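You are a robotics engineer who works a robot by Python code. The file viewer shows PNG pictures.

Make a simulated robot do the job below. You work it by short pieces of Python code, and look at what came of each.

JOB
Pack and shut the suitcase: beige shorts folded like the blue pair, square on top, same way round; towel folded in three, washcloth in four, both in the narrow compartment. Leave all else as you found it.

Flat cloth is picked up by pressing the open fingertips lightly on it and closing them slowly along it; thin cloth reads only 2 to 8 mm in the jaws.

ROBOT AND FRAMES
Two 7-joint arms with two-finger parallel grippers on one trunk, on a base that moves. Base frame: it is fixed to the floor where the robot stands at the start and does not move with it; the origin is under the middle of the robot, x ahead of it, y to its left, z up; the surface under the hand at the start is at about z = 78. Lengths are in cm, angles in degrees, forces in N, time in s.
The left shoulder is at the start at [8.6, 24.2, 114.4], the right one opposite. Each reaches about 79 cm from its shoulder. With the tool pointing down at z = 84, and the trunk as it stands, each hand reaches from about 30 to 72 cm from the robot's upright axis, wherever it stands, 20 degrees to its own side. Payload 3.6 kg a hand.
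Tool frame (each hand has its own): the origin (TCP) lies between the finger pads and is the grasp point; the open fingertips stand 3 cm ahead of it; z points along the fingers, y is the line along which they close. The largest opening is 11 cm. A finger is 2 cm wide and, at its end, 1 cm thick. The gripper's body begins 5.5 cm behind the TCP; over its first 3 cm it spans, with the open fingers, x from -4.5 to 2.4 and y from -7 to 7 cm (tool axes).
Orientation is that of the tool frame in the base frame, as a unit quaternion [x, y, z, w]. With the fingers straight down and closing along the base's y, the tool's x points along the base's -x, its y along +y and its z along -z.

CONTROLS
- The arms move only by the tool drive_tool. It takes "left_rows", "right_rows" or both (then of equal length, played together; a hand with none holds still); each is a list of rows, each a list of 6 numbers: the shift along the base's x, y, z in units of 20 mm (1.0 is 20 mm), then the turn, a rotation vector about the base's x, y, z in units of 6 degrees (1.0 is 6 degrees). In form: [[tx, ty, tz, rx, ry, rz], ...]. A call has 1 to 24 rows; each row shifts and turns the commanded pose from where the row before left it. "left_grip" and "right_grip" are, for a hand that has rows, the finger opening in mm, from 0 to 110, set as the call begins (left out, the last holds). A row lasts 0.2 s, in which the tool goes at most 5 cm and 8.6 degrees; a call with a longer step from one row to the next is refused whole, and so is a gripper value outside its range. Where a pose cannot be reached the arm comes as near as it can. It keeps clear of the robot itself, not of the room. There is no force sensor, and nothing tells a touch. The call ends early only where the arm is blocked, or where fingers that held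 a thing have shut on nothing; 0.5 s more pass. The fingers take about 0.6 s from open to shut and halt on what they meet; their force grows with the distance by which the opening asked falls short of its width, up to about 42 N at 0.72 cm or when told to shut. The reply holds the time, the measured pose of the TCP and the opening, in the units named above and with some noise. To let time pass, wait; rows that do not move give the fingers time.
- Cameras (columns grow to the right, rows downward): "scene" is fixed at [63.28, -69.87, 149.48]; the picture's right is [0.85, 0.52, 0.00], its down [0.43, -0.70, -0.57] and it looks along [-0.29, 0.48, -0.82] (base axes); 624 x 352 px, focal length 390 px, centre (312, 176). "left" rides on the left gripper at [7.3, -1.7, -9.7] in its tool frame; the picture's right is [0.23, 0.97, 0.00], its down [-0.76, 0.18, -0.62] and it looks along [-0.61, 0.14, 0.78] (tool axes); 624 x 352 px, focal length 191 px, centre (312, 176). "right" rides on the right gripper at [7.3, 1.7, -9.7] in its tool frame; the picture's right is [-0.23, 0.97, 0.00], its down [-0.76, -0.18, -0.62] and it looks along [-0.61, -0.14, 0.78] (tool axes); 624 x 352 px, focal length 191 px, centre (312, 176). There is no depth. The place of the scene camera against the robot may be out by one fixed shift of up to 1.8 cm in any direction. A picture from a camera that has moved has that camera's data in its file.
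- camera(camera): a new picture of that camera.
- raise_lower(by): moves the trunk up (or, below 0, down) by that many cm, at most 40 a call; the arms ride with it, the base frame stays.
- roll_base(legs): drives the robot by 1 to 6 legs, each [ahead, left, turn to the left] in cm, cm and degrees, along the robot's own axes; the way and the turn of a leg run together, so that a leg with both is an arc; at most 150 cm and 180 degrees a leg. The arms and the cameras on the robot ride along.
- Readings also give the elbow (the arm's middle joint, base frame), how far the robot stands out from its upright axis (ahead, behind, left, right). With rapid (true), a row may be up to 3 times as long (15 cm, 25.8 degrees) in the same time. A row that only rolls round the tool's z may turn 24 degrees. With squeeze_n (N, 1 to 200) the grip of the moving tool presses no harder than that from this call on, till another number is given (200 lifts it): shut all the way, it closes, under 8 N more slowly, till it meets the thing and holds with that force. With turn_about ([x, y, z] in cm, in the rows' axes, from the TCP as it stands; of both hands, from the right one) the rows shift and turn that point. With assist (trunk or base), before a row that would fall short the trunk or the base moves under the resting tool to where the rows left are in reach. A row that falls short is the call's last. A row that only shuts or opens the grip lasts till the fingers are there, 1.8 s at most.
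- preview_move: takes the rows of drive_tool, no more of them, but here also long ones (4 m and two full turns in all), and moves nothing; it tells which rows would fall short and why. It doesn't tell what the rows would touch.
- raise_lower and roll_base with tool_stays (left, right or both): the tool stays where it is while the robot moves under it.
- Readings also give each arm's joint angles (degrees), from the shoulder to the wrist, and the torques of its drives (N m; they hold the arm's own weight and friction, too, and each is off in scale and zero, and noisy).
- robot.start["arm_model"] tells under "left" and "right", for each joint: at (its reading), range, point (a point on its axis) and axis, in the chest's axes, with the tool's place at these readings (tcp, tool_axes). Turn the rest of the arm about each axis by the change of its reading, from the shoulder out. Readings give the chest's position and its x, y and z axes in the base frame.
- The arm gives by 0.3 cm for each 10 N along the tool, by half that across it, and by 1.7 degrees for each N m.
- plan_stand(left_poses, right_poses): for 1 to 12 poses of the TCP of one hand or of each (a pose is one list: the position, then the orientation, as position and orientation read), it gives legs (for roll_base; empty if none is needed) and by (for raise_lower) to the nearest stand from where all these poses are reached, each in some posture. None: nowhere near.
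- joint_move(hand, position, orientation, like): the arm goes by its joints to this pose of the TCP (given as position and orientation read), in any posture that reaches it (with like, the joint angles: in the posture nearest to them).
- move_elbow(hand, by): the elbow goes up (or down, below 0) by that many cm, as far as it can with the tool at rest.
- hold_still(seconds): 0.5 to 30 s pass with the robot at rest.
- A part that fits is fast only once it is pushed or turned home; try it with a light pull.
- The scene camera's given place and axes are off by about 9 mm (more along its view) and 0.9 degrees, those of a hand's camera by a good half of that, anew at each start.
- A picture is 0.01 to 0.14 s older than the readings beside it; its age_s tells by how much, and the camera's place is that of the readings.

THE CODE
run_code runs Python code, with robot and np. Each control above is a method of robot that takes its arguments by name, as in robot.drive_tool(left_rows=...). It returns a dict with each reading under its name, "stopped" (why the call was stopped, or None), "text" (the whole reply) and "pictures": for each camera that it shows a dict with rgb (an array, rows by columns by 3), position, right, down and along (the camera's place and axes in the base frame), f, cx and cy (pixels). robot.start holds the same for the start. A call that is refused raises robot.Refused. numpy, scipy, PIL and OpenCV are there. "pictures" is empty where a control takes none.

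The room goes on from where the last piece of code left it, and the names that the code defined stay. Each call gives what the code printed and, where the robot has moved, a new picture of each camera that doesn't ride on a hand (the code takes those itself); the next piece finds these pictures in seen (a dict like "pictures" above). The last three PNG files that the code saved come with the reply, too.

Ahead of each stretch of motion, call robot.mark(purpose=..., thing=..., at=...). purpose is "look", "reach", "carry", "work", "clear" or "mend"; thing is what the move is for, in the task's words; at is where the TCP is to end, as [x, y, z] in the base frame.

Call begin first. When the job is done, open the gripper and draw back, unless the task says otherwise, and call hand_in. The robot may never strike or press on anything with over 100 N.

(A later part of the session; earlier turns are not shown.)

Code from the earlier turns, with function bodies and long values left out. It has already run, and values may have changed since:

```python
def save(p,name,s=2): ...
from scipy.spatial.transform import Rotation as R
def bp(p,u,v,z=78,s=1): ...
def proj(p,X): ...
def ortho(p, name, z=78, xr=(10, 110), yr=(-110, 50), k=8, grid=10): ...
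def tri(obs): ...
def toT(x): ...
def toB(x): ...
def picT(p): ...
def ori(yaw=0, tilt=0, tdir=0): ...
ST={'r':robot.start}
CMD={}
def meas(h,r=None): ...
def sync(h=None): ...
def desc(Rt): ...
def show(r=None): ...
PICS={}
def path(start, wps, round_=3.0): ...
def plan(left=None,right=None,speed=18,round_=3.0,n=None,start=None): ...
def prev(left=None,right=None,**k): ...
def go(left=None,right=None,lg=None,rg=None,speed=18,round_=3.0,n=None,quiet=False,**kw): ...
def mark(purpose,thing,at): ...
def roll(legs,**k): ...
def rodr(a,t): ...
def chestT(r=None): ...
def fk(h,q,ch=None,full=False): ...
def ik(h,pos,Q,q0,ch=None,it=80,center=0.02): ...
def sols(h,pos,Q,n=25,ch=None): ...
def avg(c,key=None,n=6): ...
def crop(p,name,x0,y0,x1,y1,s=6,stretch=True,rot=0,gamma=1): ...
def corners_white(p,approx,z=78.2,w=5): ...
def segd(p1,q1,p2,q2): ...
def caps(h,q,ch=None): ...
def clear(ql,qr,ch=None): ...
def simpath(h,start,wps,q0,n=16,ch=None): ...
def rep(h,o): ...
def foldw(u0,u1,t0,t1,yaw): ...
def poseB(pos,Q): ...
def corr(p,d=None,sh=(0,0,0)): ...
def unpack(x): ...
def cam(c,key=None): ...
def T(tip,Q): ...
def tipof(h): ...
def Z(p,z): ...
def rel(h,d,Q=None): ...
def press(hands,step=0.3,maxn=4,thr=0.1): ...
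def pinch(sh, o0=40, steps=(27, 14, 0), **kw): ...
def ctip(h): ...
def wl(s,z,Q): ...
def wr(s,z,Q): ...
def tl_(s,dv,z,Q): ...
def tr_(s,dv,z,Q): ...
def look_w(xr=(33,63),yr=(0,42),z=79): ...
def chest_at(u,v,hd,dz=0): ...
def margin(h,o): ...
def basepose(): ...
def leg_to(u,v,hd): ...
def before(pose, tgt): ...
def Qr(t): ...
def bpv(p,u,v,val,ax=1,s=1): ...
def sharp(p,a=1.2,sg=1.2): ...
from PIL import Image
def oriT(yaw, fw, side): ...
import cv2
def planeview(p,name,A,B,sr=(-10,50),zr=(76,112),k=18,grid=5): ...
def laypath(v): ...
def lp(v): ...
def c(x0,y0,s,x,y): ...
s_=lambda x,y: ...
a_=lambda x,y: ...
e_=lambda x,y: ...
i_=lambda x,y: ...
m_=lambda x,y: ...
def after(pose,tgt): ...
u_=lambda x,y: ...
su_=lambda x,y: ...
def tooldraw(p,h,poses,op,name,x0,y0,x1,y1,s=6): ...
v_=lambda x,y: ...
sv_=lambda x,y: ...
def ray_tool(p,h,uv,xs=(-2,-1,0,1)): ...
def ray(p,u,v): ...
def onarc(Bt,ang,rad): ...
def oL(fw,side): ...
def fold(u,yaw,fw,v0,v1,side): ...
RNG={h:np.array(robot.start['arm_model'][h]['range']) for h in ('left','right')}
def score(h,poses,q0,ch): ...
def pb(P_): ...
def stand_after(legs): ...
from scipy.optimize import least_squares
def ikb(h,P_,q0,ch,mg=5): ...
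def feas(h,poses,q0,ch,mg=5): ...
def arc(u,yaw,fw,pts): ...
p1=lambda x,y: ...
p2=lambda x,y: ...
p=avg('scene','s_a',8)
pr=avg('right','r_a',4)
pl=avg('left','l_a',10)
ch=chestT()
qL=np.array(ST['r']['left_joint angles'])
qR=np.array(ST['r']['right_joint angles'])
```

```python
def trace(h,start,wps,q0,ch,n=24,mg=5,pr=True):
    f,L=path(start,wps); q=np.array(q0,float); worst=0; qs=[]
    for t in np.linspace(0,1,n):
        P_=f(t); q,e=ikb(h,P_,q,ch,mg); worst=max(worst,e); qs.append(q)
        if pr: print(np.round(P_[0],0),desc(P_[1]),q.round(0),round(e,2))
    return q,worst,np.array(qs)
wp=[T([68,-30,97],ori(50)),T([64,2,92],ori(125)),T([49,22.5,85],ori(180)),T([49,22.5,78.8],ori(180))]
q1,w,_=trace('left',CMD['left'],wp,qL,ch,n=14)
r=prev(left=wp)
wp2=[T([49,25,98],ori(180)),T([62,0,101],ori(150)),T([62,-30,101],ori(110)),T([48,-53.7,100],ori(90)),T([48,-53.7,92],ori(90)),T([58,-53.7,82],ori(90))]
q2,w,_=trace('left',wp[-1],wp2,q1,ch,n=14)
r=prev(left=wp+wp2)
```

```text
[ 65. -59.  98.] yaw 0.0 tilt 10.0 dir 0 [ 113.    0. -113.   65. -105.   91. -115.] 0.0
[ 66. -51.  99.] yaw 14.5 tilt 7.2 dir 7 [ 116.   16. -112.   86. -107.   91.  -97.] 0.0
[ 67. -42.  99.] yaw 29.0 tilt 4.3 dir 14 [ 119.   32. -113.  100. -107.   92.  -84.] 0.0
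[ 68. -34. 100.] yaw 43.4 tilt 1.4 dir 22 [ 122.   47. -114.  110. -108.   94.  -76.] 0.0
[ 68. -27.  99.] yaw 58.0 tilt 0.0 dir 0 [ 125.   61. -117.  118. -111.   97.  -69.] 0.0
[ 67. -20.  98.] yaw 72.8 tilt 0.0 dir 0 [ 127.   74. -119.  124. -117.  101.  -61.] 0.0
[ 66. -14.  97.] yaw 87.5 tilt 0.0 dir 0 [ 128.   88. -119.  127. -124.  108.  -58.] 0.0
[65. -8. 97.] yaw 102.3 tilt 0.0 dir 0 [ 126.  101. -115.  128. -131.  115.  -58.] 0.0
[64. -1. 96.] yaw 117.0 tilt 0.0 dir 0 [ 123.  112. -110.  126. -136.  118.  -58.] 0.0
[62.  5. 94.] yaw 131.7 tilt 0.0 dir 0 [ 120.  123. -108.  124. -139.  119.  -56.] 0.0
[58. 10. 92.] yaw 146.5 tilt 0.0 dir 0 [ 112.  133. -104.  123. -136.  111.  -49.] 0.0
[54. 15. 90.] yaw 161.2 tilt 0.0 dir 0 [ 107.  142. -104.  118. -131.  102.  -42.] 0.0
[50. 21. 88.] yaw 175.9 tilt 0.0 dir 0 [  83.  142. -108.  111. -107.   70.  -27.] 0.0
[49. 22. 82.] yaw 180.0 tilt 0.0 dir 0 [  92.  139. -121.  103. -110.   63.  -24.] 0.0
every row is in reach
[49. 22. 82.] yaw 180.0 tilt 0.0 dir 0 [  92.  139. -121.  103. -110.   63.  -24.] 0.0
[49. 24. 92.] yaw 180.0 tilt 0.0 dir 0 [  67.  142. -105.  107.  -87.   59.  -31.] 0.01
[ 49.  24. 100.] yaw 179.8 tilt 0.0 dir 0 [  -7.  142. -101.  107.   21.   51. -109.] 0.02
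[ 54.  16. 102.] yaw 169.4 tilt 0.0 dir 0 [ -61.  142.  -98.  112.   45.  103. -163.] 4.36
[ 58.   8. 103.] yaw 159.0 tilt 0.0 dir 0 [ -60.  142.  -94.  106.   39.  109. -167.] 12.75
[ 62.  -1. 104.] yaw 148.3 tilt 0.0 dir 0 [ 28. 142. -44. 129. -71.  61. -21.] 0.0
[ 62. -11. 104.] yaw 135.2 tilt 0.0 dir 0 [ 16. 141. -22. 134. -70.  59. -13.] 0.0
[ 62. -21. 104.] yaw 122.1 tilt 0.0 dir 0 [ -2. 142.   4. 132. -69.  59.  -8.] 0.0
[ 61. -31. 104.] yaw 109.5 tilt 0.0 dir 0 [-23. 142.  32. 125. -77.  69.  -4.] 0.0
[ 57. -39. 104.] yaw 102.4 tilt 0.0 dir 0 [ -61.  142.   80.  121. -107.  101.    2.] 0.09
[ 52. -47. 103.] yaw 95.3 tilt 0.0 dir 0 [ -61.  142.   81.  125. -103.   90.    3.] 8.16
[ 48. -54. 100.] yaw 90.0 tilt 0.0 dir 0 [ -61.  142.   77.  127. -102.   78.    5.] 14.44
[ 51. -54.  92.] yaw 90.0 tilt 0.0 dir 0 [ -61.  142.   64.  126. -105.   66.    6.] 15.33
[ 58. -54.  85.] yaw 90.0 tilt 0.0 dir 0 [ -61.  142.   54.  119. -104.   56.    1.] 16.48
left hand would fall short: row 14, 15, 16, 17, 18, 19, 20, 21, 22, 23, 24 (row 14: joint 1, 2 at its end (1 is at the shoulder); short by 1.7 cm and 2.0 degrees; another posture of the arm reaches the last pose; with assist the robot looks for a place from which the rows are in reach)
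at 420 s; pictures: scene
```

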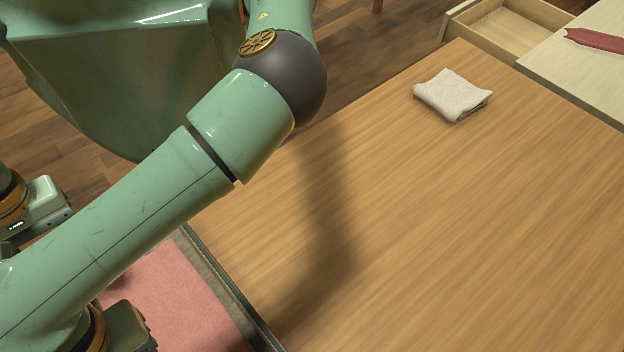

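```python
H=np.array([75.5,0,87.5])
def lidpose(th,r=32,h=1.7,v=-42.5,flip=0,lean=0):
    t=np.radians(th); d=np.array([-np.cos(t),0,np.sin(t)]); n=np.array([np.sin(t),0,np.cos(t)])
    a=np.radians(lean); z=np.array([0,-1,0])*np.cos(a)-d*np.sin(a)
    y=n*(1 if flip==0 else -1); x=np.cross(y,z)
    return (H+r*d+h*n+np.array([0,v,0]), R.from_matrix(np.stack([x,y,z],1)))
def vprev(tgt,wps,h='left',n=24,dz=0):
    # preview as if the base stood at tgt
    w=[before((P_[0]-np.array([0,0,dz]),P_[1]),tgt) for P_ in wps]
    out,end=plan(**{h:w},n=n); r=robot.preview_move(**{h+'_rows':out[h].tolist()}); return r['text']
def pathA(v0=22.5): return [T([66,-20,97],ori(70)),T([60,8,92],ori(135)),T([49,v0,85],ori(180)),T([49,v0,78.8],ori(180))]
def pathB(yaw=90): return [T([49,25,96],ori(180)),T([58,0,101],ori(150)),T([58,-30,101],ori(115)),T([48,-53.7,100],ori(yaw)),T([48,-53.7,92],ori(yaw)),T([58,-53.7,82],ori(yaw))]
for hd in (-20,-15,-10,-5,0):
    for v in (-25,-30.5,-36):
        tgt=(15.1,v,hd)
        t=vprev(tgt,pathA()[1:]+pathB())
        print(tgt,t[:150])
for f in (0,1): print(f,lidpose(104,flip=f)[1].apply([1,0,0]).round(2))
```

```text
(15.1, -25, -20) left hand would fall short: row 21, 22, 23, 24 (row 21: the arm would meet the other arm; short by 9.7 cm and 10.0 degrees; another posture of the arm
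(15.1, -30.5, -20) left hand would fall short: row 21, 22, 23, 24 (row 21: the arm would meet the other arm; short by 3.2 cm and 3.0 degrees; another posture of the arm 
(15.1, -36, -20) left hand would fall short: row 22, 23 (row 22: the arm would meet the other arm; short by 6.4 cm and 2.0 degrees; another posture of the arm reaches 
(15.1, -25, -15) left hand would fall short: row 20, 21, 22, 23, 24 (row 20: the arm would meet the other arm; short by 3.7 cm and 4.0 degrees; no clear posture reache
(15.1, -30.5, -15) left hand would fall short: row 21, 22, 23, 24 (row 21: the arm would meet the other arm; short by 7.0 cm and 7.0 degrees; the last pose is in reach w
(15.1, -36, -15) left hand would fall short: row 21, 22, 23, 24 (row 21: the arm would meet the other arm; short by 3.9 cm and 4.0 degrees; another posture of the arm 
(15.1, -25, -10) left hand would fall short: row 20, 21, 22, 23, 24 (row 20: the arm would meet the other arm; short by 8.1 cm and 8.0 degrees; no clear posture reache
(15.1, -30.5, -10) left hand would fall short: row 20, 21, 22, 23, 24 (row 20: the arm would meet the other arm; short by 1.1 cm and 1.0 degrees; no clear posture reache
(15.1, -36, -10) left hand would fall short: row 21, 22, 23, 24 (row 21: the arm would meet the other arm; short by 7.6 cm and 8.0 degrees; the last pose is in reach w
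(15.1, -25, -5) left hand would fall short: row 19, 20, 21, 22, 23, 24 (row 19: the arm would meet the other arm; short by 2.8 cm and 3.0 degrees; no clear posture re
(15.1, -30.5, -5) left hand would fall short: row 20, 21, 22, 23, 24 (row 20: the arm would meet the other arm; short by 4.9 cm and 5.0 degrees; no clear posture reache
(15.1, -36, -5) left hand would fall short: row 20, 21, 22, 23, 24 (row 20: the arm would meet the other arm; short by 1.6 cm and 2.0 degrees; no clear posture reache
(15.1, -25, 0) left hand would fall short: row 19, 20, 21, 22, 23, 24 (row 19: the arm would meet the other arm; short by 6.9 cm and 7.0 degrees; no clear posture re
(15.1, -30.5, 0) left hand would fall short: row 20, 21, 22, 23, 24 (row 20: the arm would meet the other arm; short by 9.4 cm and 10.0 degrees; no clear posture reach
(15.1, -36, 0) left hand would fall short: row 20, 21, 22, 23, 24 (row 20: the arm would meet the other arm; short by 5.1 cm and 5.0 degrees; no clear posture reache
0 [-0.24  0.   -0.97]
1 [0.24 0.   0.97]
at 420 s; pictures: scene
```

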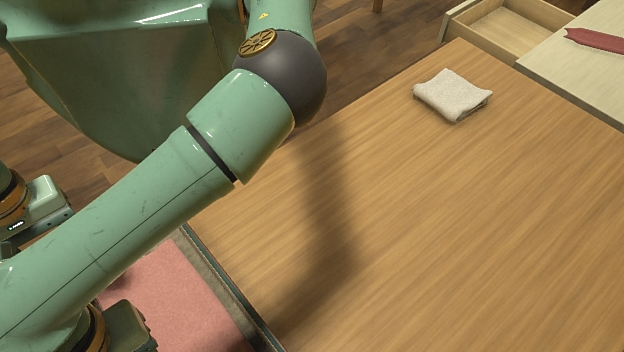

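```python
import time
def ikb(h,P_,q0,ch,mg=5):
    lo=RNG[h][:,0]+mg; hi=RNG[h][:,1]-mg; lo=lo.copy(); lo[3]=22
    Rt=P_[1].as_matrix()
    def f(q):
        o=fk(h,q,ch); E=Rt@o[1].T
        s=0.5*np.array([E[2,1]-E[1,2],E[0,2]-E[2,0],E[1,0]-E[0,1]]); c_=(np.trace(E)-1)/2; ns=np.linalg.norm(s)
        w=s*(np.arctan2(ns,c_)/ns if ns>1e-9 else 1)
        return np.concatenate([o[0]-P_[0],30*w,0.002*(q-q0)])
    s=least_squares(f,np.clip(q0,lo+1,hi-1),bounds=(lo,hi),max_nfev=25,xtol=1e-4,ftol=1e-4)
    return s.x,np.linalg.norm(s.fun[:6])
qpick=np.array([100,100,-110,110,-125,95,-40.]); qlay=np.array([104,6,-99,101,-116,97,5.])
t0=time.time()
for hd in (-25,-20,-15,-10,-5):
    for v in (-25,-30.5,-36):
        c_=chest_at(15.1,v,hd,2)
        a=[ikb('left',T([49,23,z],ori(180)),qpick,c_) for z in (78.8,96)]
        b=[ikb('left',T(p,ori(90)),qlay,c_) for p in ([48,-53.7,100],[48,-53.7,92],[58,-53.7,82])]
        print(hd,v,'pick',[(x[0][1].round(),round(x[1],1)) for x in a],'lay',[(x[0][1].round(),round(x[1],1)) for x in b])
print(time.time()-t0)
```

```text
-25 -25 pick [(np.float64(136.0), np.float64(0.0)), (np.float64(142.0), np.float64(0.9))] lay [(np.float64(-9.0), np.float64(0.0)), (np.float64(-9.0), np.float64(0.0)), (np.float64(-8.0), np.float64(0.0))]
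-25 -30.5 pick [(np.float64(134.0), np.float64(0.0)), (np.float64(142.0), np.float64(0.2))] lay [(np.float64(1.0), np.float64(0.0)), (np.float64(0.0), np.float64(0.0)), (np.float64(3.0), np.float64(0.0))]
-25 -36 pick [(np.float64(128.0), np.float64(0.0)), (np.float64(140.0), np.float64(0.0))] lay [(np.float64(10.0), np.float64(0.0)), (np.float64(9.0), np.float64(0.0)), (np.float64(13.0), np.float64(0.0))]
-20 -25 pick [(np.float64(128.0), np.float64(0.0)), (np.float64(137.0), np.float64(0.0))] lay [(np.float64(-16.0), np.float64(0.0)), (np.float64(-16.0), np.float64(0.0)), (np.float64(-17.0), np.float64(0.0))]
-20 -30.5 pick [(np.float64(129.0), np.float64(0.0)), (np.float64(136.0), np.float64(0.0))] lay [(np.float64(-5.0), np.float64(0.0)), (np.float64(-6.0), np.float64(0.0)), (np.float64(-4.0), np.float64(0.0))]
-20 -36 pick [(np.float64(126.0), np.float64(0.0)), (np.float64(134.0), np.float64(0.0))] lay [(np.float64(4.0), np.float64(0.0)), (np.float64(3.0), np.float64(0.0)), (np.float64(6.0), np.float64(0.0))]
-15 -25 pick [(np.float64(120.0), np.float64(0.0)), (np.float64(128.0), np.float64(0.0))] lay [(np.float64(-18.0), np.float64(1.8)), (np.float64(-18.0), np.float64(1.8)), (np.float64(-18.0), np.float64(2.1))]
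-15 -30.5 pick [(np.float64(122.0), np.float64(0.0)), (np.float64(128.0), np.float64(0.0))] lay [(np.float64(-12.0), np.float64(0.0)), (np.float64(-12.0), np.float64(0.0)), (np.float64(-12.0), np.float64(0.0))]
-15 -36 pick [(np.float64(121.0), np.float64(0.0)), (np.float64(126.0), np.float64(0.0))] lay [(np.float64(-2.0), np.float64(0.0)), (np.float64(-3.0), np.float64(0.0)), (np.float64(-1.0), np.float64(0.0))]
-10 -25 pick [(np.float64(111.0), np.float64(0.0)), (np.float64(119.0), np.float64(0.0))] lay [(np.float64(-18.0), np.float64(4.6)), (np.float64(-18.0), np.float64(4.6)), (np.float64(-18.0), np.float64(4.9))]
-10 -30.5 pick [(np.float64(114.0), np.float64(0.0)), (np.float64(119.0), np.float64(0.0))] lay [(np.float64(-18.0), np.float64(0.0)), (np.float64(-18.0), np.float64(0.0)), (np.float64(-18.0), np.float64(0.3))]
-10 -36 pick [(np.float64(113.0), np.float64(0.0)), (np.float64(118.0), np.float64(0.0))] lay [(np.float64(-8.0), np.float64(0.0)), (np.float64(-8.0), np.float64(0.0)), (np.float64(-8.0), np.float64(0.0))]
-5 -25 pick [(np.float64(102.0), np.float64(0.0)), (np.float64(109.0), np.float64(0.0))] lay [(np.float64(-18.0), np.float64(7.3)), (np.float64(-18.0), np.float64(7.3)), (np.float64(-18.0), np.float64(7.6))]
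-5 -30.5 pick [(np.float64(104.0), np.float64(0.0)), (np.float64(111.0), np.float64(0.0))] lay [(np.float64(-18.0), np.float64(2.7)), (np.float64(-18.0), np.float64(2.7)), (np.float64(-18.0), np.float64(3.1))]
-5 -36 pick [(np.float64(104.0), np.float64(0.0)), (np.float64(110.0), np.float64(0.0))] lay [(np.float64(-14.0), np.float64(0.0)), (np.float64(-14.0), np.float64(0.0)), (np.float64(-16.0), np.float64(0.0))]
1.573106050491333
at 420 s; pictures: none, as the robot has not moved
```

```python
rng=np.random.default_rng(0)
def sols(h,P_,c_,n=10,mg=8):
    out=[]
    for i in range(n):
        q0=np.array([rng.uniform(20,130),rng.uniform(0,90),rng.uniform(-120,-20),rng.uniform(60,120),rng.uniform(-140,140),rng.uniform(-100,100),rng.uniform(-150,150)])
        q,e=ikb(h,P_,q0,c_,mg)
        if e>0.15: q,e=ikb(h,P_,q,c_,mg)
        if e<0.15: out.append(q)
    return out
c_=chest_at(15.1,-30.5,-20,2)
for f in (0,1):
    for th in (104,50,3):
        S=sols('left',lidpose(th,flip=f),c_,n=8)
        print('flip',f,'th',th,len(S))
        for q in S[:5]: print('    ',q.round(0), fk('left',q,c_,True)[2][3].round(0))
```

```text
flip 0 th 104 8
     [ 121.   29. -131.   59.   27.   61.   68.] [ 62.  -7. 124.]
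     [ 112.   34. -111.   59. -143.  -55.  -71.] [ 62.  -6. 121.]
     [ 118.   31. -124.   59. -128.  -58.  -77.] [ 62.  -7. 123.]
     [ 85.  30. -51.  59. -60.  61. 111.] [ 62.  -7. 111.]
     [ 92.  33. -69.  59. -39.  56. 104.] [ 62.  -6. 114.]
flip 0 th 50 7
     [ 48.  40. -37. 136.  78. -40. -29.] [54.  1. 98.]
     [ 88.  56. -84. 136.   7. -11.  41.] [ 58.   5. 113.]
     [ 97.  56. -93. 136. -20. -12.  70.] [ 58.   5. 115.]
     [  54.   45.  -44.  136. -123.   32.  138.] [ 55.   3. 101.]
     [ 63.  50. -56. 136.  64. -23. -17.] [ 56.   4. 105.]
flip 0 th 3 8
     [ 22.  43. -67. 129. -27.  -4. -32.] [44.  5. 93.]
     [ 19.  42. -64. 129.  17.  -3. -77.] [43.  5. 92.]
     [  72.   39. -123.  129.  -65.  -47.   46.] [ 58.  -1. 103.]
     [ 20.  42. -65. 129.   5.  -3. -65.] [43.  5. 92.]
     [ 19.  42. -64. 129.  23.  -4. -84.] [42.  5. 92.]
flip 1 th 104 7
     [ 121.   29. -132.   59. -118.  -62.  100.] [ 62.  -8. 125.]
     [ 97.  35. -78.  60. -29.  54. -81.] [ 62.  -6. 115.]
     [ 84.  29. -48.  59. -64.  62. -68.] [ 62.  -8. 110.]
     [ 79.  25. -36.  59. -78.  68. -66.] [ 62.  -9. 108.]
     [ 88.  31. -58.  60. -52.  58. -71.] [ 62.  -7. 112.]
flip 1 th 50 8
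     [ 60.  49. -52. 136.  67. -25. 160.] [ 56.   4. 103.]
     [ 48.  40. -37. 136.  78. -39. 151.] [54.  1. 98.]
     [ 110.   55. -108.  136.  126.   18.   93.] [ 59.   5. 119.]
     [  86.   56.  -82.  136.   13.  -11. -146.] [ 58.   5. 112.]
     [ 51.  43. -41. 136.  75. -35. 153.] [54.  2. 99.]
flip 1 th 3 8
     [ 23.  43. -69. 129. 139.   4. -21.] [44.  5. 93.]
     [  68.   41. -118.  129.  -66.  -43. -136.] [ 57.  -0. 102.]
     [  71.   40. -122.  129.   91.   46.   21.] [ 58.  -1. 102.]
     [ 16.  41. -60. 129.  55.  -6.  65.] [41.  5. 91.]
     [  66.   42. -117.  129.   91.   42.   21.] [ 57.   0. 101.]
at 420 s; pictures: none, as the robot has not moved
```

```python
TG=(15.1,-35,-13); c_=chest_at(*TG,2)
def vcam(h,P_):
    s=1 if h=='left' else -1
    p,Q=P_
    return dict(position=p+Q.apply([7.3,-1.7*s,-9.7]),right=Q.apply([0.23*s,0.97,0]),down=Q.apply([-0.76,0.18*s,-0.62]),along=Q.apply([-0.61,0.14*s,0.78]),f=191,cx=312,cy=176)
park=(np.array([28,-73,100.]),ori(100,20,70))
vc=vcam('right',park); print(vc['position'])
for X in ([55,-54,80],[42,-54,80],[70,-54,80],[48,-54,95],[37.5,-42,87],[37.5,-75,87],[37.5,-100,87],[45,-42,90]):
    print(X,proj(vc,np.array(X,float))[0].round(0))
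pre=T([49,22,88],ori(180))
Lw=[before(P_,TG) for P_ in [T([70,-25,96],ori(62)),T([62,6,93],ori(130)),pre]]
Rw=[before(park,TG)]
print([ (p.round(1),desc(Q)) for p,Q in Lw+Rw])
prev(left=Lw,right=Rw)
q,w,qs=trace('right',CMD['right'],Rw,qR,ch,n=6); print(fk('right',q,ch,True)[2].round(0))
q1,w,qs=trace('left',CMD['left'],Lw,qL,ch,n=8)
q1,w,qs=trace('left',pre,[T([49,22,78.8],ori(180))],q1,c_,n=3)
q2,w,qs=trace('left',T([49,22,78.8],ori(180)),pathB(),q1,c_,n=14)
```

```text
[ 26.61 -83.2  106.66]
[55, -54, 80] [205. 140.]
[42, -54, 80] [263. 141.]
[70, -54, 80] [144. 139.]
[48, -54, 95] [209. 205.]
[37.5, -42, 87] [288. 198.]
[37.5, -75, 87] [227.  46.]
[37.5, -100, 87] [1068. 2122.]
[45, -42, 90] [255. 207.]
[(array([ 70.5, -36.9,  99. ]), 'yaw 45.1 tilt 0.0 dir 0'), (array([71.9, -4.9, 96. ]), 'yaw 113.1 tilt 0.0 dir 0'), (array([64.1, 14.2, 91. ]), 'yaw 163.1 tilt 0.0 dir 0'), (array([ 16.4, -70.6, 100. ]), 'yaw 83.1 tilt 20.0 dir 53')]
right hand would fall short: row 10, 11, 12, 13, 14, 15, 16, 17, 18, 19, 20, 21, 22, 23 (row 10: joint 4 at its end (1 is at the shoulder); short by 1.2 cm and 4.0 degrees; the last pose is in reach with the trunk moved by 10.0 cm; with assist the robot looks for a place from which the rows are in reach)
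[ 44. -60.  98.] yaw 180.0 tilt 8.0 dir -0 [  96.   40.  -85.  129. -133.  109.   24.] 0.0
[ 38. -62.  98.] yaw 160.8 tilt 7.3 dir 28 [  91.   51.  -79.  137. -129.  110.   40.] 0.0
[ 33. -64.  99.] yaw 141.5 tilt 9.3 dir 49 [  91.   63.  -78.  139. -119.  105.   50.] 2.43
[ 27. -66.  99.] yaw 122.2 tilt 12.8 dir 57 [  93.   79.  -79.  139. -109.  100.   56.] 4.67
[ 22. -69. 100.] yaw 102.8 tilt 16.5 dir 57 [  98.   98.  -86.  139. -101.   99.   57.] 5.63
[ 16. -71. 100.] yaw 83.1 tilt 20.0 dir 53 [103. 117. -90. 139. -99. 103.  56.] 4.97
[[ 13. -49. 116.]
 [ 10. -55. 116.]
 [  2. -60. 116.]
 [-15. -75. 116.]
 [ -6. -79. 116.]
 [ 13. -82. 118.]
 [ 14. -80. 113.]]
[ 65. -59.  98.] yaw 0.0 tilt 10.0 dir 0 [ 113.    0. -113.   65. -105.   91. -115.] 0.0
[ 68. -48.  98.] yaw 23.0 tilt 5.0 dir 11 [ 116.   22. -112.   87. -106.   91.  -93.] 0.0
[ 70. -37.  99.] yaw 45.9 tilt 0.0 dir 0 [ 118.   42. -113.  100. -106.   93.  -79.] 0.0
[ 71. -25.  98.] yaw 69.3 tilt 0.0 dir 0 [ 121.   62. -117.  111. -112.   96.  -64.] 0.0
[ 71. -14.  97.] yaw 92.8 tilt 0.0 dir 0 [ 124.   81. -118.  115. -120.  103.  -57.] 0.0
[71. -4. 96.] yaw 116.2 tilt 0.0 dir 0 [ 123.   98. -114.  112. -129.  110.  -55.] 0.0
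[68.  5. 93.] yaw 139.7 tilt 0.0 dir 0 [ 121.  113. -111.  112. -135.  112.  -48.] 0.0
[64. 14. 91.] yaw 163.1 tilt 0.0 dir 0 [ 119.  125. -109.  105. -137.  110.  -41.] 0.0
[49. 22. 91.] yaw 180.0 tilt 0.0 dir 0 [ 120.  126. -108.  105. -137.  110.  -41.] 0.0
[49. 22. 86.] yaw 180.0 tilt 0.0 dir 0 [ 125.  126. -118.  102. -138.  103.  -39.] 0.0
[49. 22. 82.] yaw 180.0 tilt 0.0 dir 0 [ 129.  126. -127.   99. -137.   95.  -36.] 0.0
[49. 22. 82.] yaw 180.0 tilt 0.0 dir 0 [ 129.  126. -127.   99. -137.   95.  -36.] 0.0
[49. 24. 91.] yaw 180.0 tilt 0.0 dir 0 [ 119.  125. -108.  101. -136.  109.  -44.] 0.0
[50. 23. 99.] yaw 178.5 tilt 0.0 dir 0 [ 110.  122.  -91.  102. -136.  122.  -51.] 0.0
[ 53.  15. 101.] yaw 168.0 tilt 0.0 dir 0 [ 111.  117.  -89.  115. -135.  126.  -46.] 0.0
[ 56.   6. 103.] yaw 157.6 tilt 0.0 dir 0 [ 113.  106.  -89.  123. -132.  129.  -38.] 0.0
[ 58.  -3. 104.] yaw 147.0 tilt 0.0 dir 0 [ 114.   92.  -89.  128. -127.  127.  -29.] 0.0
[ 58. -12. 104.] yaw 136.0 tilt 0.0 dir 0 [ 111.   77.  -87.  132. -121.  122.  -17.] 0.0
[ 58. -21. 104.] yaw 125.0 tilt 0.0 dir 0 [ 108.   58.  -85.  130. -120.  119.  -10.] 0.0
[ 58. -31. 104.] yaw 114.2 tilt 0.0 dir 0 [ 107.   40.  -85.  122. -120.  117.   -9.] 0.0
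[ 54. -39. 104.] yaw 105.1 tilt 0.0 dir 0 [ 107.   22.  -84.  116. -120.  116.   -6.] 0.0
[ 50. -48. 103.] yaw 95.9 tilt 0.0 dir 0 [ 107.    5.  -85.  105. -120.  114.   -8.] 0.0
[ 48. -54. 100.] yaw 90.0 tilt 0.0 dir 0 [ 104.   -6.  -89.   95. -123.  110.  -11.] 0.0
[ 51. -54.  92.] yaw 90.0 tilt 0.0 dir 0 [  95.   -5.  -95.   90. -127.  103.  -14.] 0.0
[ 58. -54.  85.] yaw 90.0 tilt 0.0 dir 0 [  89.   -5.  -99.   75. -128.   95.  -25.] 0.0
at 420 s; pictures: scene
```

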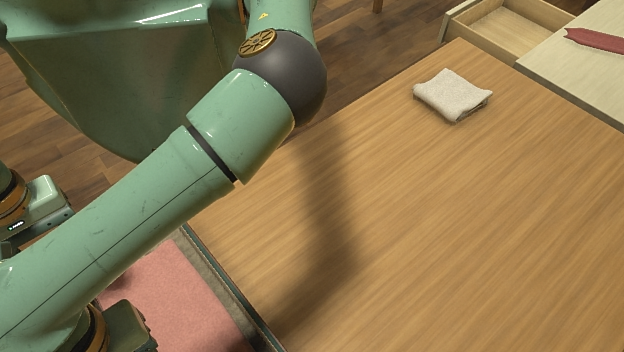

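```python
park=(np.array([29,-83,98.]),ori(105,22,70))
vc=vcam('right',park); print(vc['position'])
for X in ([55,-54,80],[42,-54,80],[70,-54,80],[48,-54,95],[37.5,-42,87],[37.5,-75,87],[45,-42,90]):
    print(X,proj(vc,np.array(X,float))[0].round(0))
pre=T([49,22.3,86],ori(180))
Lw=[before(P_,TG) for P_ in [T([68,-25,96],ori(62)),T([61,6,92],ori(130)),pre]]
Rw=[(np.array([36,-74,98.]),ori(140,12,40)),before(park,TG)]
r=prev(left=Lw,right=Rw)
q,w,qs=trace('right',CMD['right'],Rw,qR,ch,n=6); print(fk('right',q,ch,True)[2].round(0))
print(leg_to(*TG))
```

```text
[ 28.18 -93.43 104.39]
[55, -54, 80] [219. 161.]
[42, -54, 80] [270. 168.]
[70, -54, 80] [163. 155.]
[48, -54, 95] [224. 223.]
[37.5, -42, 87] [287. 213.]
[37.5, -75, 87] [260. 128.]
[45, -42, 90] [258. 220.]
every row is in reach
[ 44. -60.  98.] yaw 180.0 tilt 8.0 dir -0 [  96.   40.  -85.  129. -133.  109.   24.] 0.0
[ 40. -67.  98.] yaw 161.7 tilt 8.7 dir 25 [  92.   56.  -80.  131. -128.  105.   30.] 0.0
[ 37. -73.  98.] yaw 143.3 tilt 11.4 dir 39 [  88.   71.  -77.  130. -120.  100.   34.] 0.0
[ 30. -76.  98.] yaw 125.0 tilt 14.4 dir 49 [  87.   88.  -77.  133. -110.   94.   41.] 0.0
[ 22. -78.  98.] yaw 106.7 tilt 18.1 dir 54 [  88.  106.  -81.  134. -101.   90.   43.] 0.0
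[ 14. -80.  98.] yaw 88.1 tilt 22.0 dir 53 [ 88. 121. -85. 129. -95.  92.  40.] 0.0
[[ 13. -49. 116.]
 [ 10. -55. 116.]
 [  2. -60. 117.]
 [-15. -73. 119.]
 [ -8. -79. 118.]
 [ 10. -86. 116.]
 [ 11. -85. 111.]]
[1.6551730145006505, -4.208617414171709, 16.864417658299033]
at 420 s; pictures: scene
```

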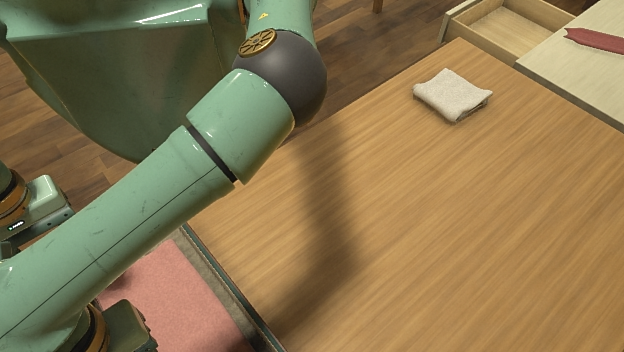

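```python
mark('reach','washcloth',[49,22.3,82])
go(left=Lw,right=Rw,lg=62,speed=26,round_=8)
roll([leg_to(*TG)])
pl=avg('left','l_ba',4); pr=avg('right','r_ba',4)
def both(name='hands.png'):
    Image.fromarray(np.vstack([cv2.resize(pl['rgb'],None,fx=2,fy=2,interpolation=cv2.INTER_CUBIC),cv2.resize(pr['rgb'],None,fx=2,fy=2,interpolation=cv2.INTER_CUBIC)]).clip(0,255).astype('uint8')).save(name)
both()
ortho(pl,'wc_o.png',z=79.3,xr=(35,65),yr=(12,42),k=30,grid=5)
```

```text
t 424.6 stopped None base [ 15.1  -30.49] -29.7 chest [ 20.41 -33.29 116.69]
  left [64.14 14.6  89.04] yaw 162.9 tilt 0.3 dir -115 open 6.16 J [123.3, 125.5, -113.2, 103.3, -138.9, 109.0, -41.7] elb [ 35.21  17.1  108.9 ]
  right [ 14.46 -80.37  97.88] yaw 87.9 tilt 22.0 dir 54 open 5.54 J [79.9, 121.3, -80.6, 129.7, -90.1, 86.7, 40.2] elb [-15.04 -73.28 121.5 ]
t 426.0 stopped None base [ 15.43 -34.58] -13.0 chest [ 21.03 -36.15 116.71]
  left [48.87 22.42 89.03] yaw 180.0 tilt 0.3 dir -54 open 6.16 J [123.2, 125.6, -113.2, 103.4, -138.9, 109.0, -41.7] elb [ 20.54  16.39 108.91]
  right [ 29.1  -82.86  97.97] yaw 104.9 tilt 21.9 dir 71 open 5.54 J [79.9, 121.2, -80.4, 129.7, -90.1, 86.9, 40.2] elb [ -1.17 -84.75 121.5 ]
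at 426 s; pictures: scene, hands.png, wc_o.png
```

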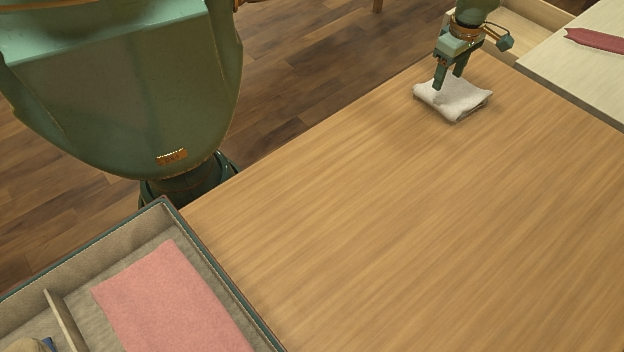

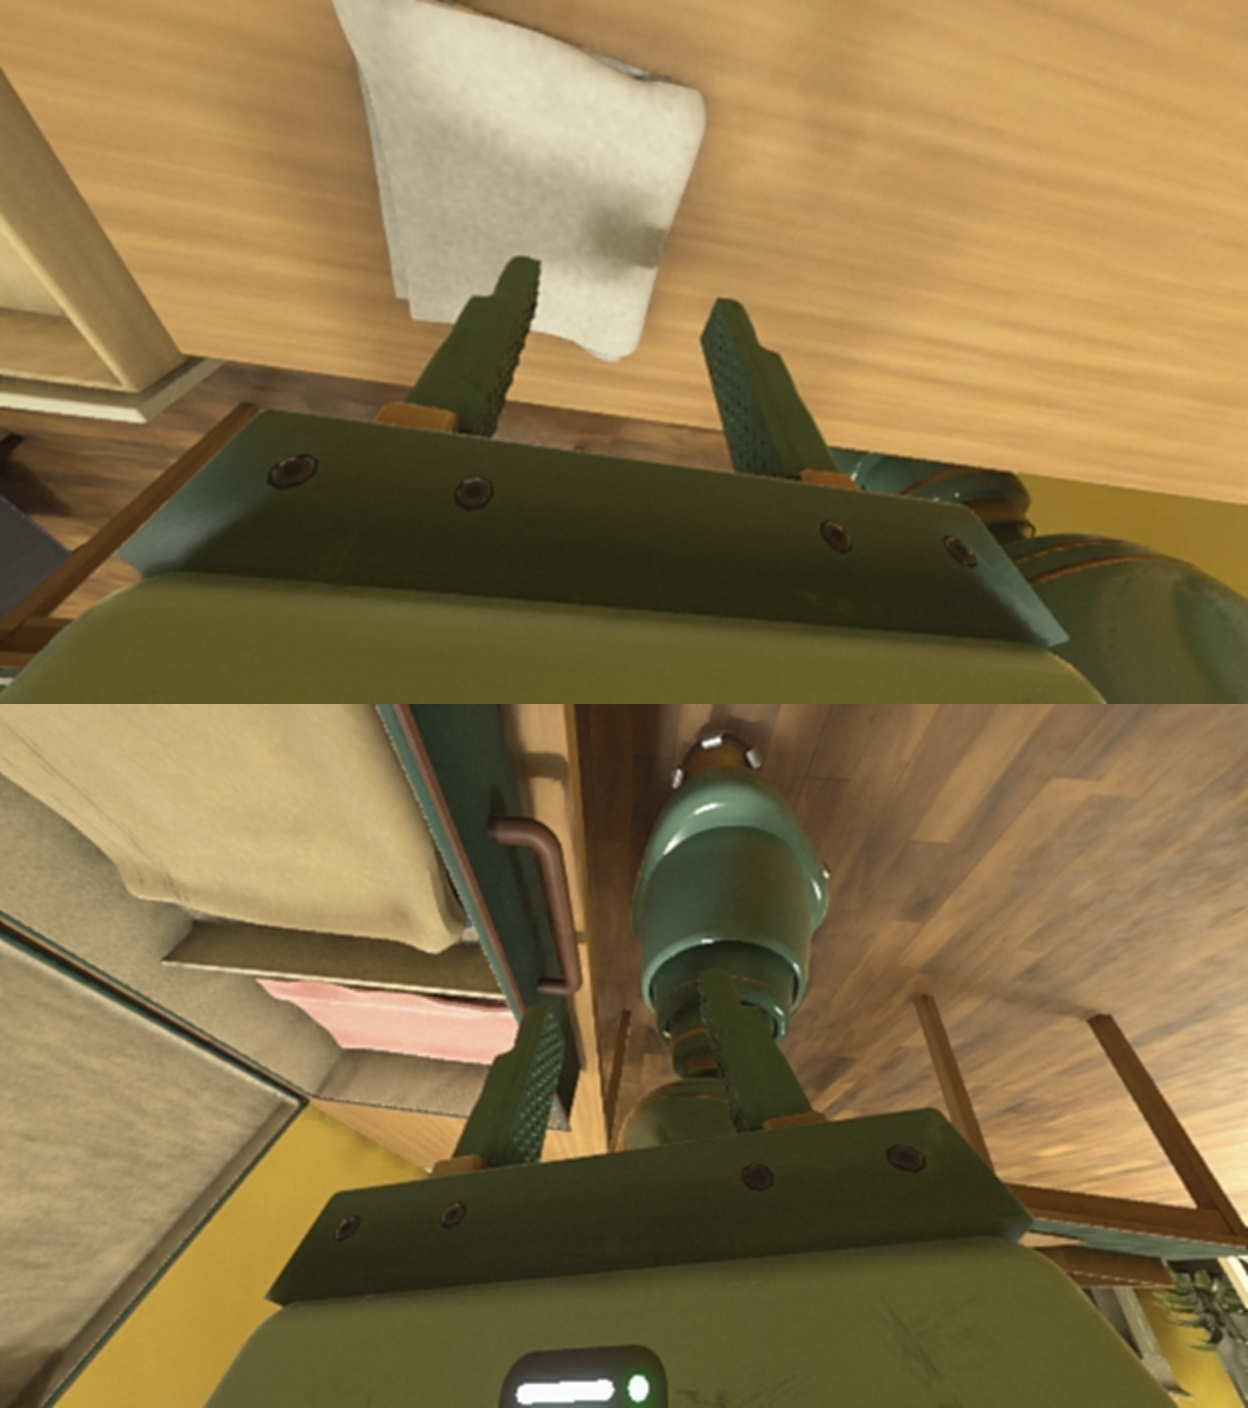

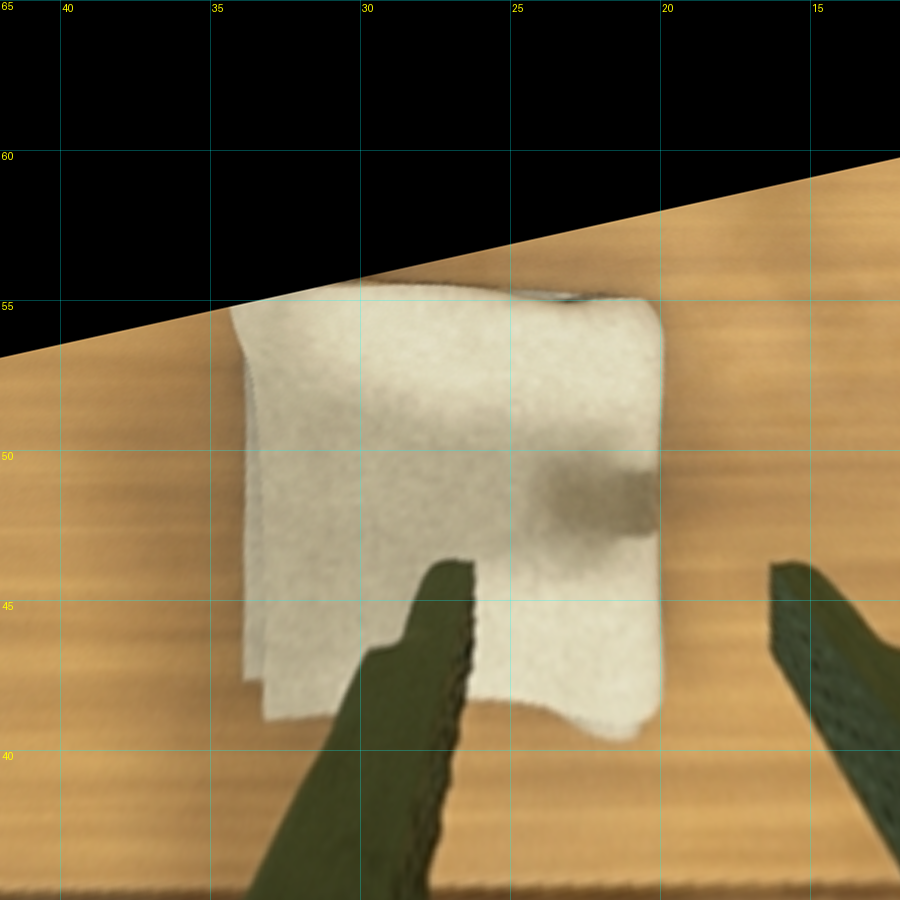

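```python
pr=avg('right','r_ba',12)
crop(pr,'tw.png',110,115,280,200,8,rot=180)
ps=avg('scene','s_ba',8)
crop(ps,'tw2.png',70,225,270,352,6)
crop(ps,'wc.png',400,30,520,135,8)
```

```text
at 426 s; pictures: tw.png, tw2.png, wc.png
```

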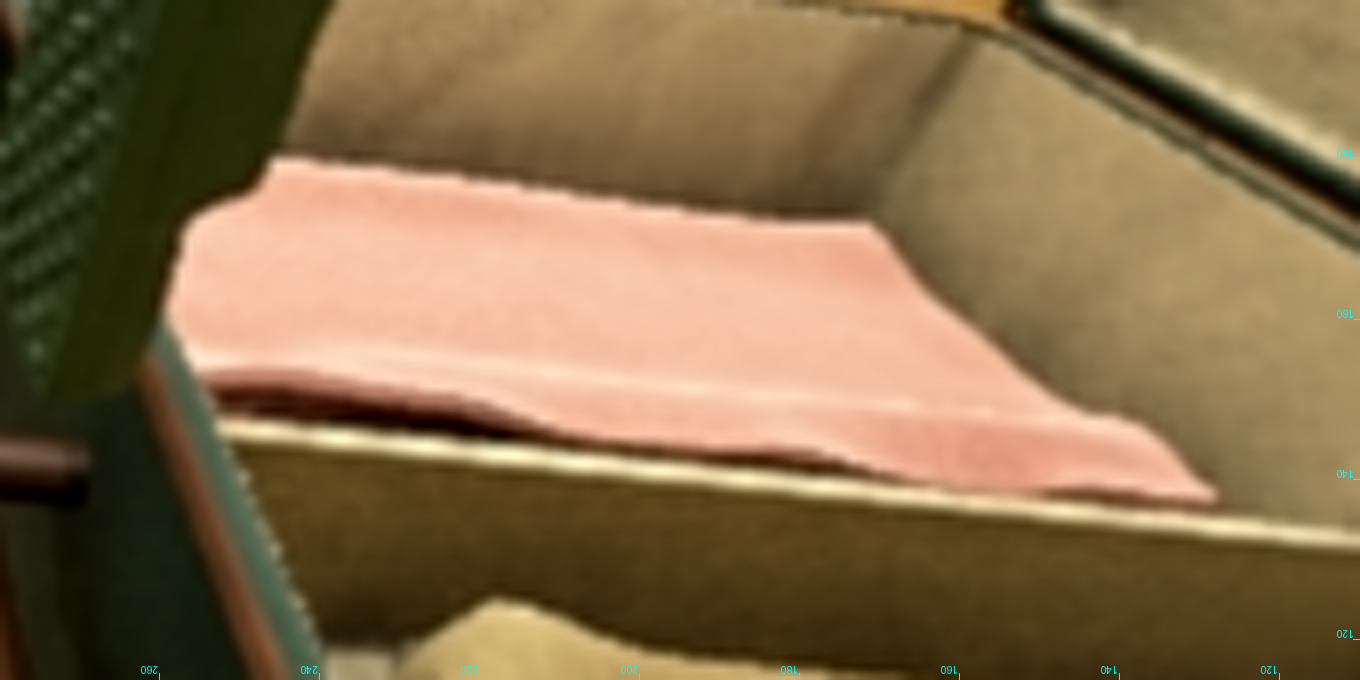

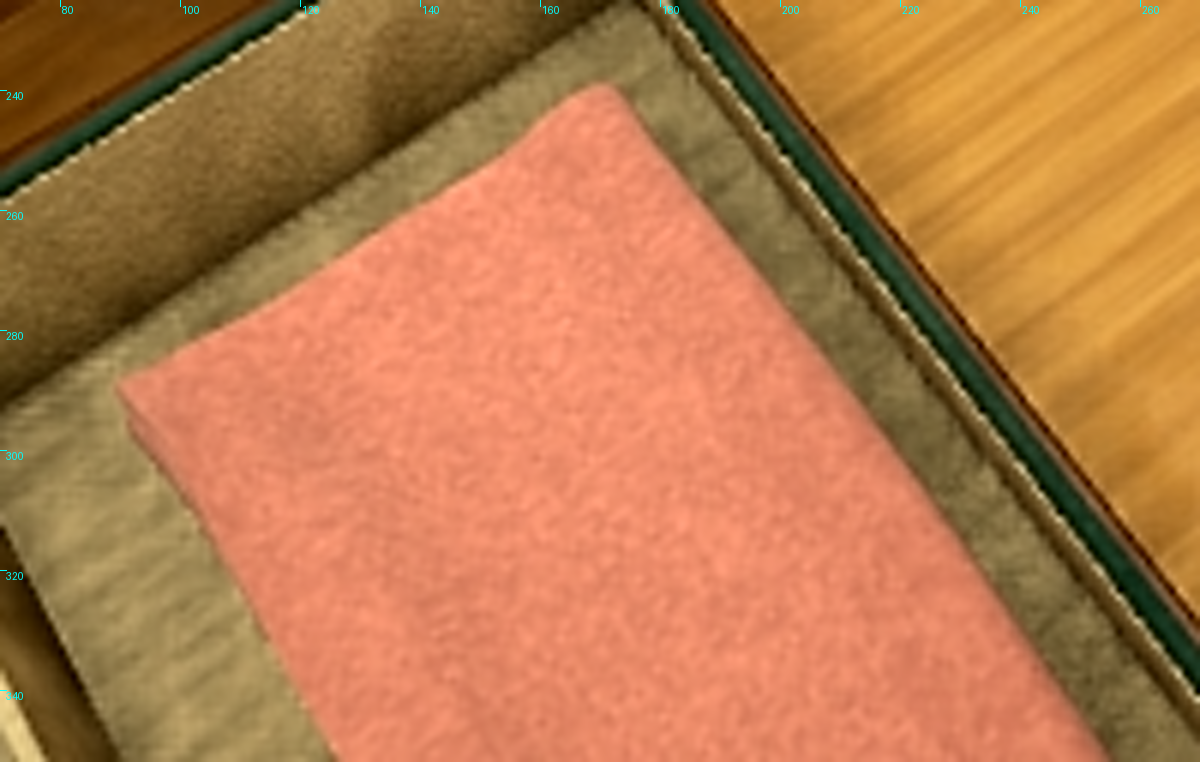

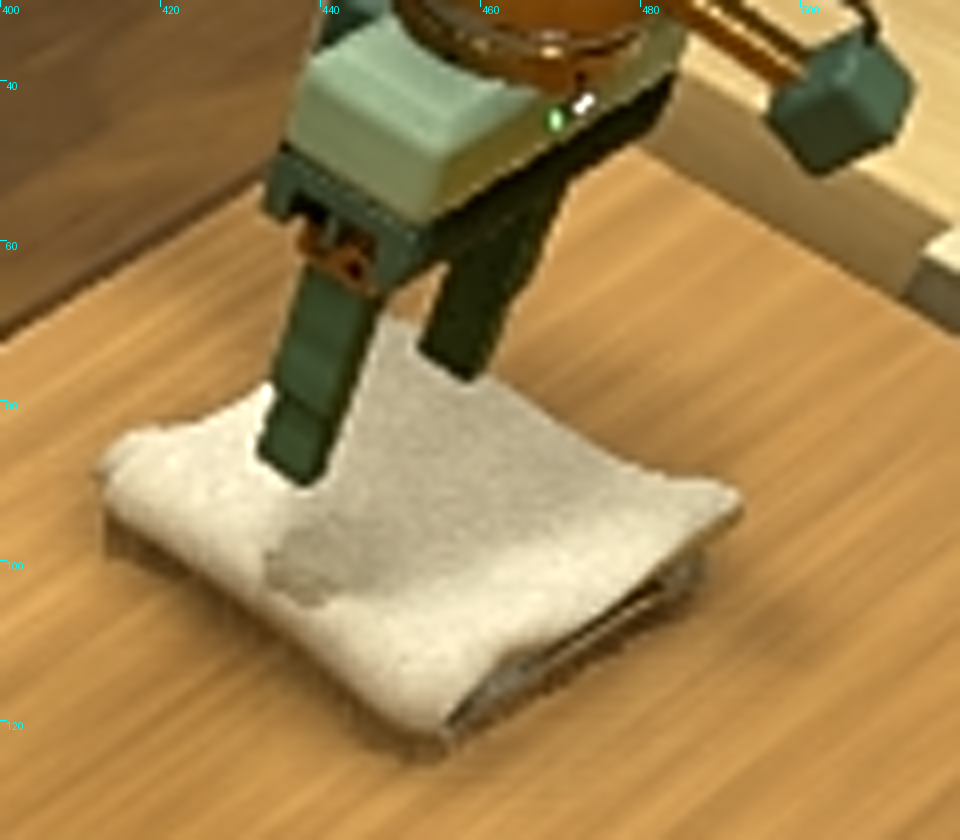

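```python
go(left=[T([48.6,22.5,79.3],ori(180))],speed=12,quiet=True)
print(tipof('left'),ST['r']['left_joint torques'])
press(['left'],step=0.25,maxn=4,thr=0.1)
pl=avg('left','l_bb',4); ps=avg('scene','s_bb',6)
crop(pl,'l.png',150,0,460,230,4)
crop(ps,'wc.png',400,45,520,135,8)
```

```text
[48.61 22.52 79.32] [-0.92, -6.21, 5.82, 1.61, 0.05, -0.01, -0.11]
left tip [48.62 22.46 79.1 ] dz 0.05 [-1.55, -6.54, 5.06, 1.93, 0.06, 0.02, -0.01]
left tip [48.63 22.49 78.96] dz 0.16 [-1.52, -6.25, 4.46, 1.71, 0.18, 0.02, -0.1]
at 429 s; pictures: scene, l.png, wc.png
```

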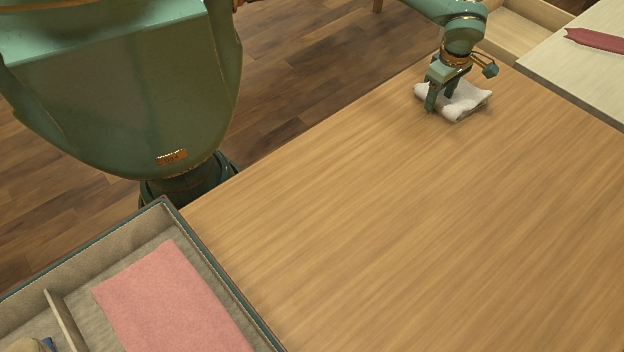

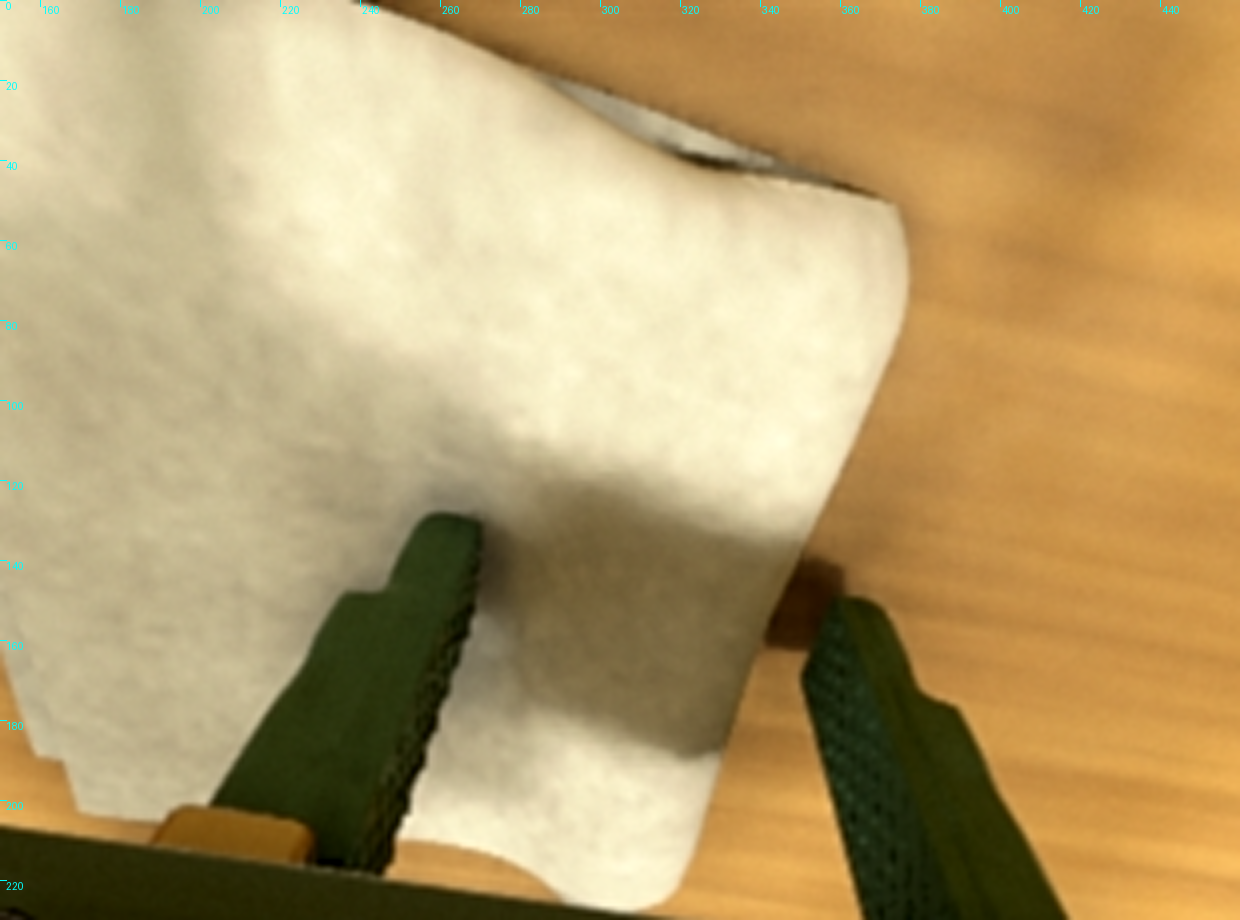

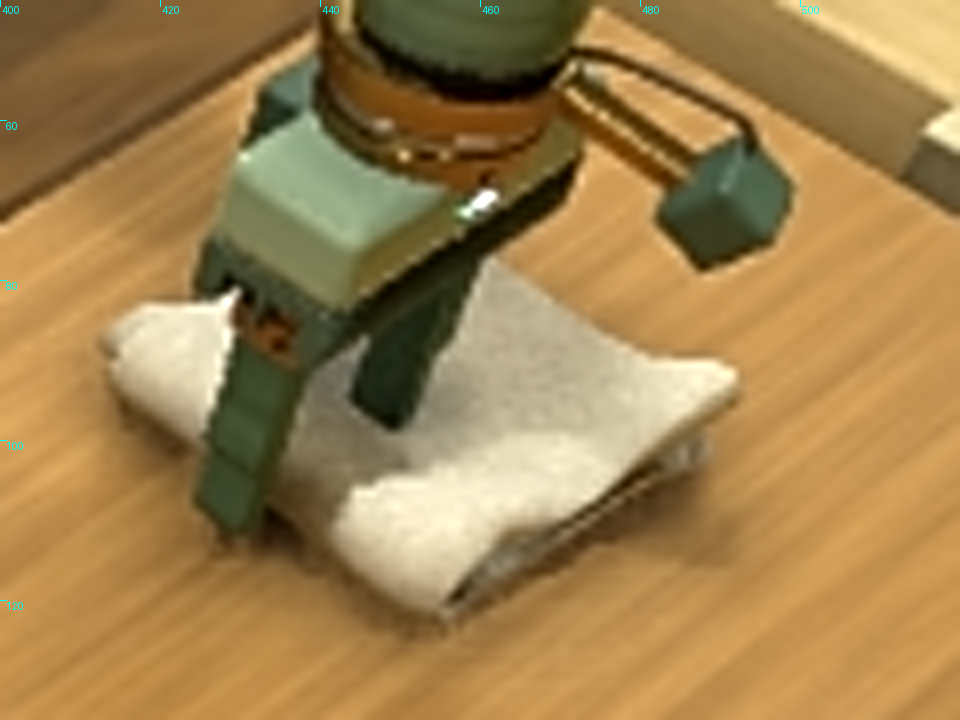

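```python
o=62
for g in (50,38,26,15):
    go(left=rel('left',[0,(o-g)/20,0]),lg=g,n=1,quiet=True); o=g
    print(g,ST['r']['left_opening'],tipof('left'))
    if g==38: pm=cam('left','l_bc')
go(left=rel('left',[0,0.25,0.1]),lg=0,n=2,quiet=True); print(ST['r']['left_opening'])
pl=avg('left','l_bd',4); ps=avg('scene','s_bd',6)
a=crop(pm,None,150,0,460,230,3); b=crop(pl,None,150,0,460,230,3)
Image.fromarray(np.hstack([np.array(a),np.array(b)])).save('l.png')
crop(ps,'wc.png',400,45,520,135,8)
```

```text
50 4.95 [48.59 23.   78.95]
38 3.61 [48.57 23.69 78.94]
26 2.65 [48.61 24.24 79.  ]
15 1.68 [48.62 24.77 79.02]
1.17
at 433 s; pictures: scene, l.png, wc.png
```

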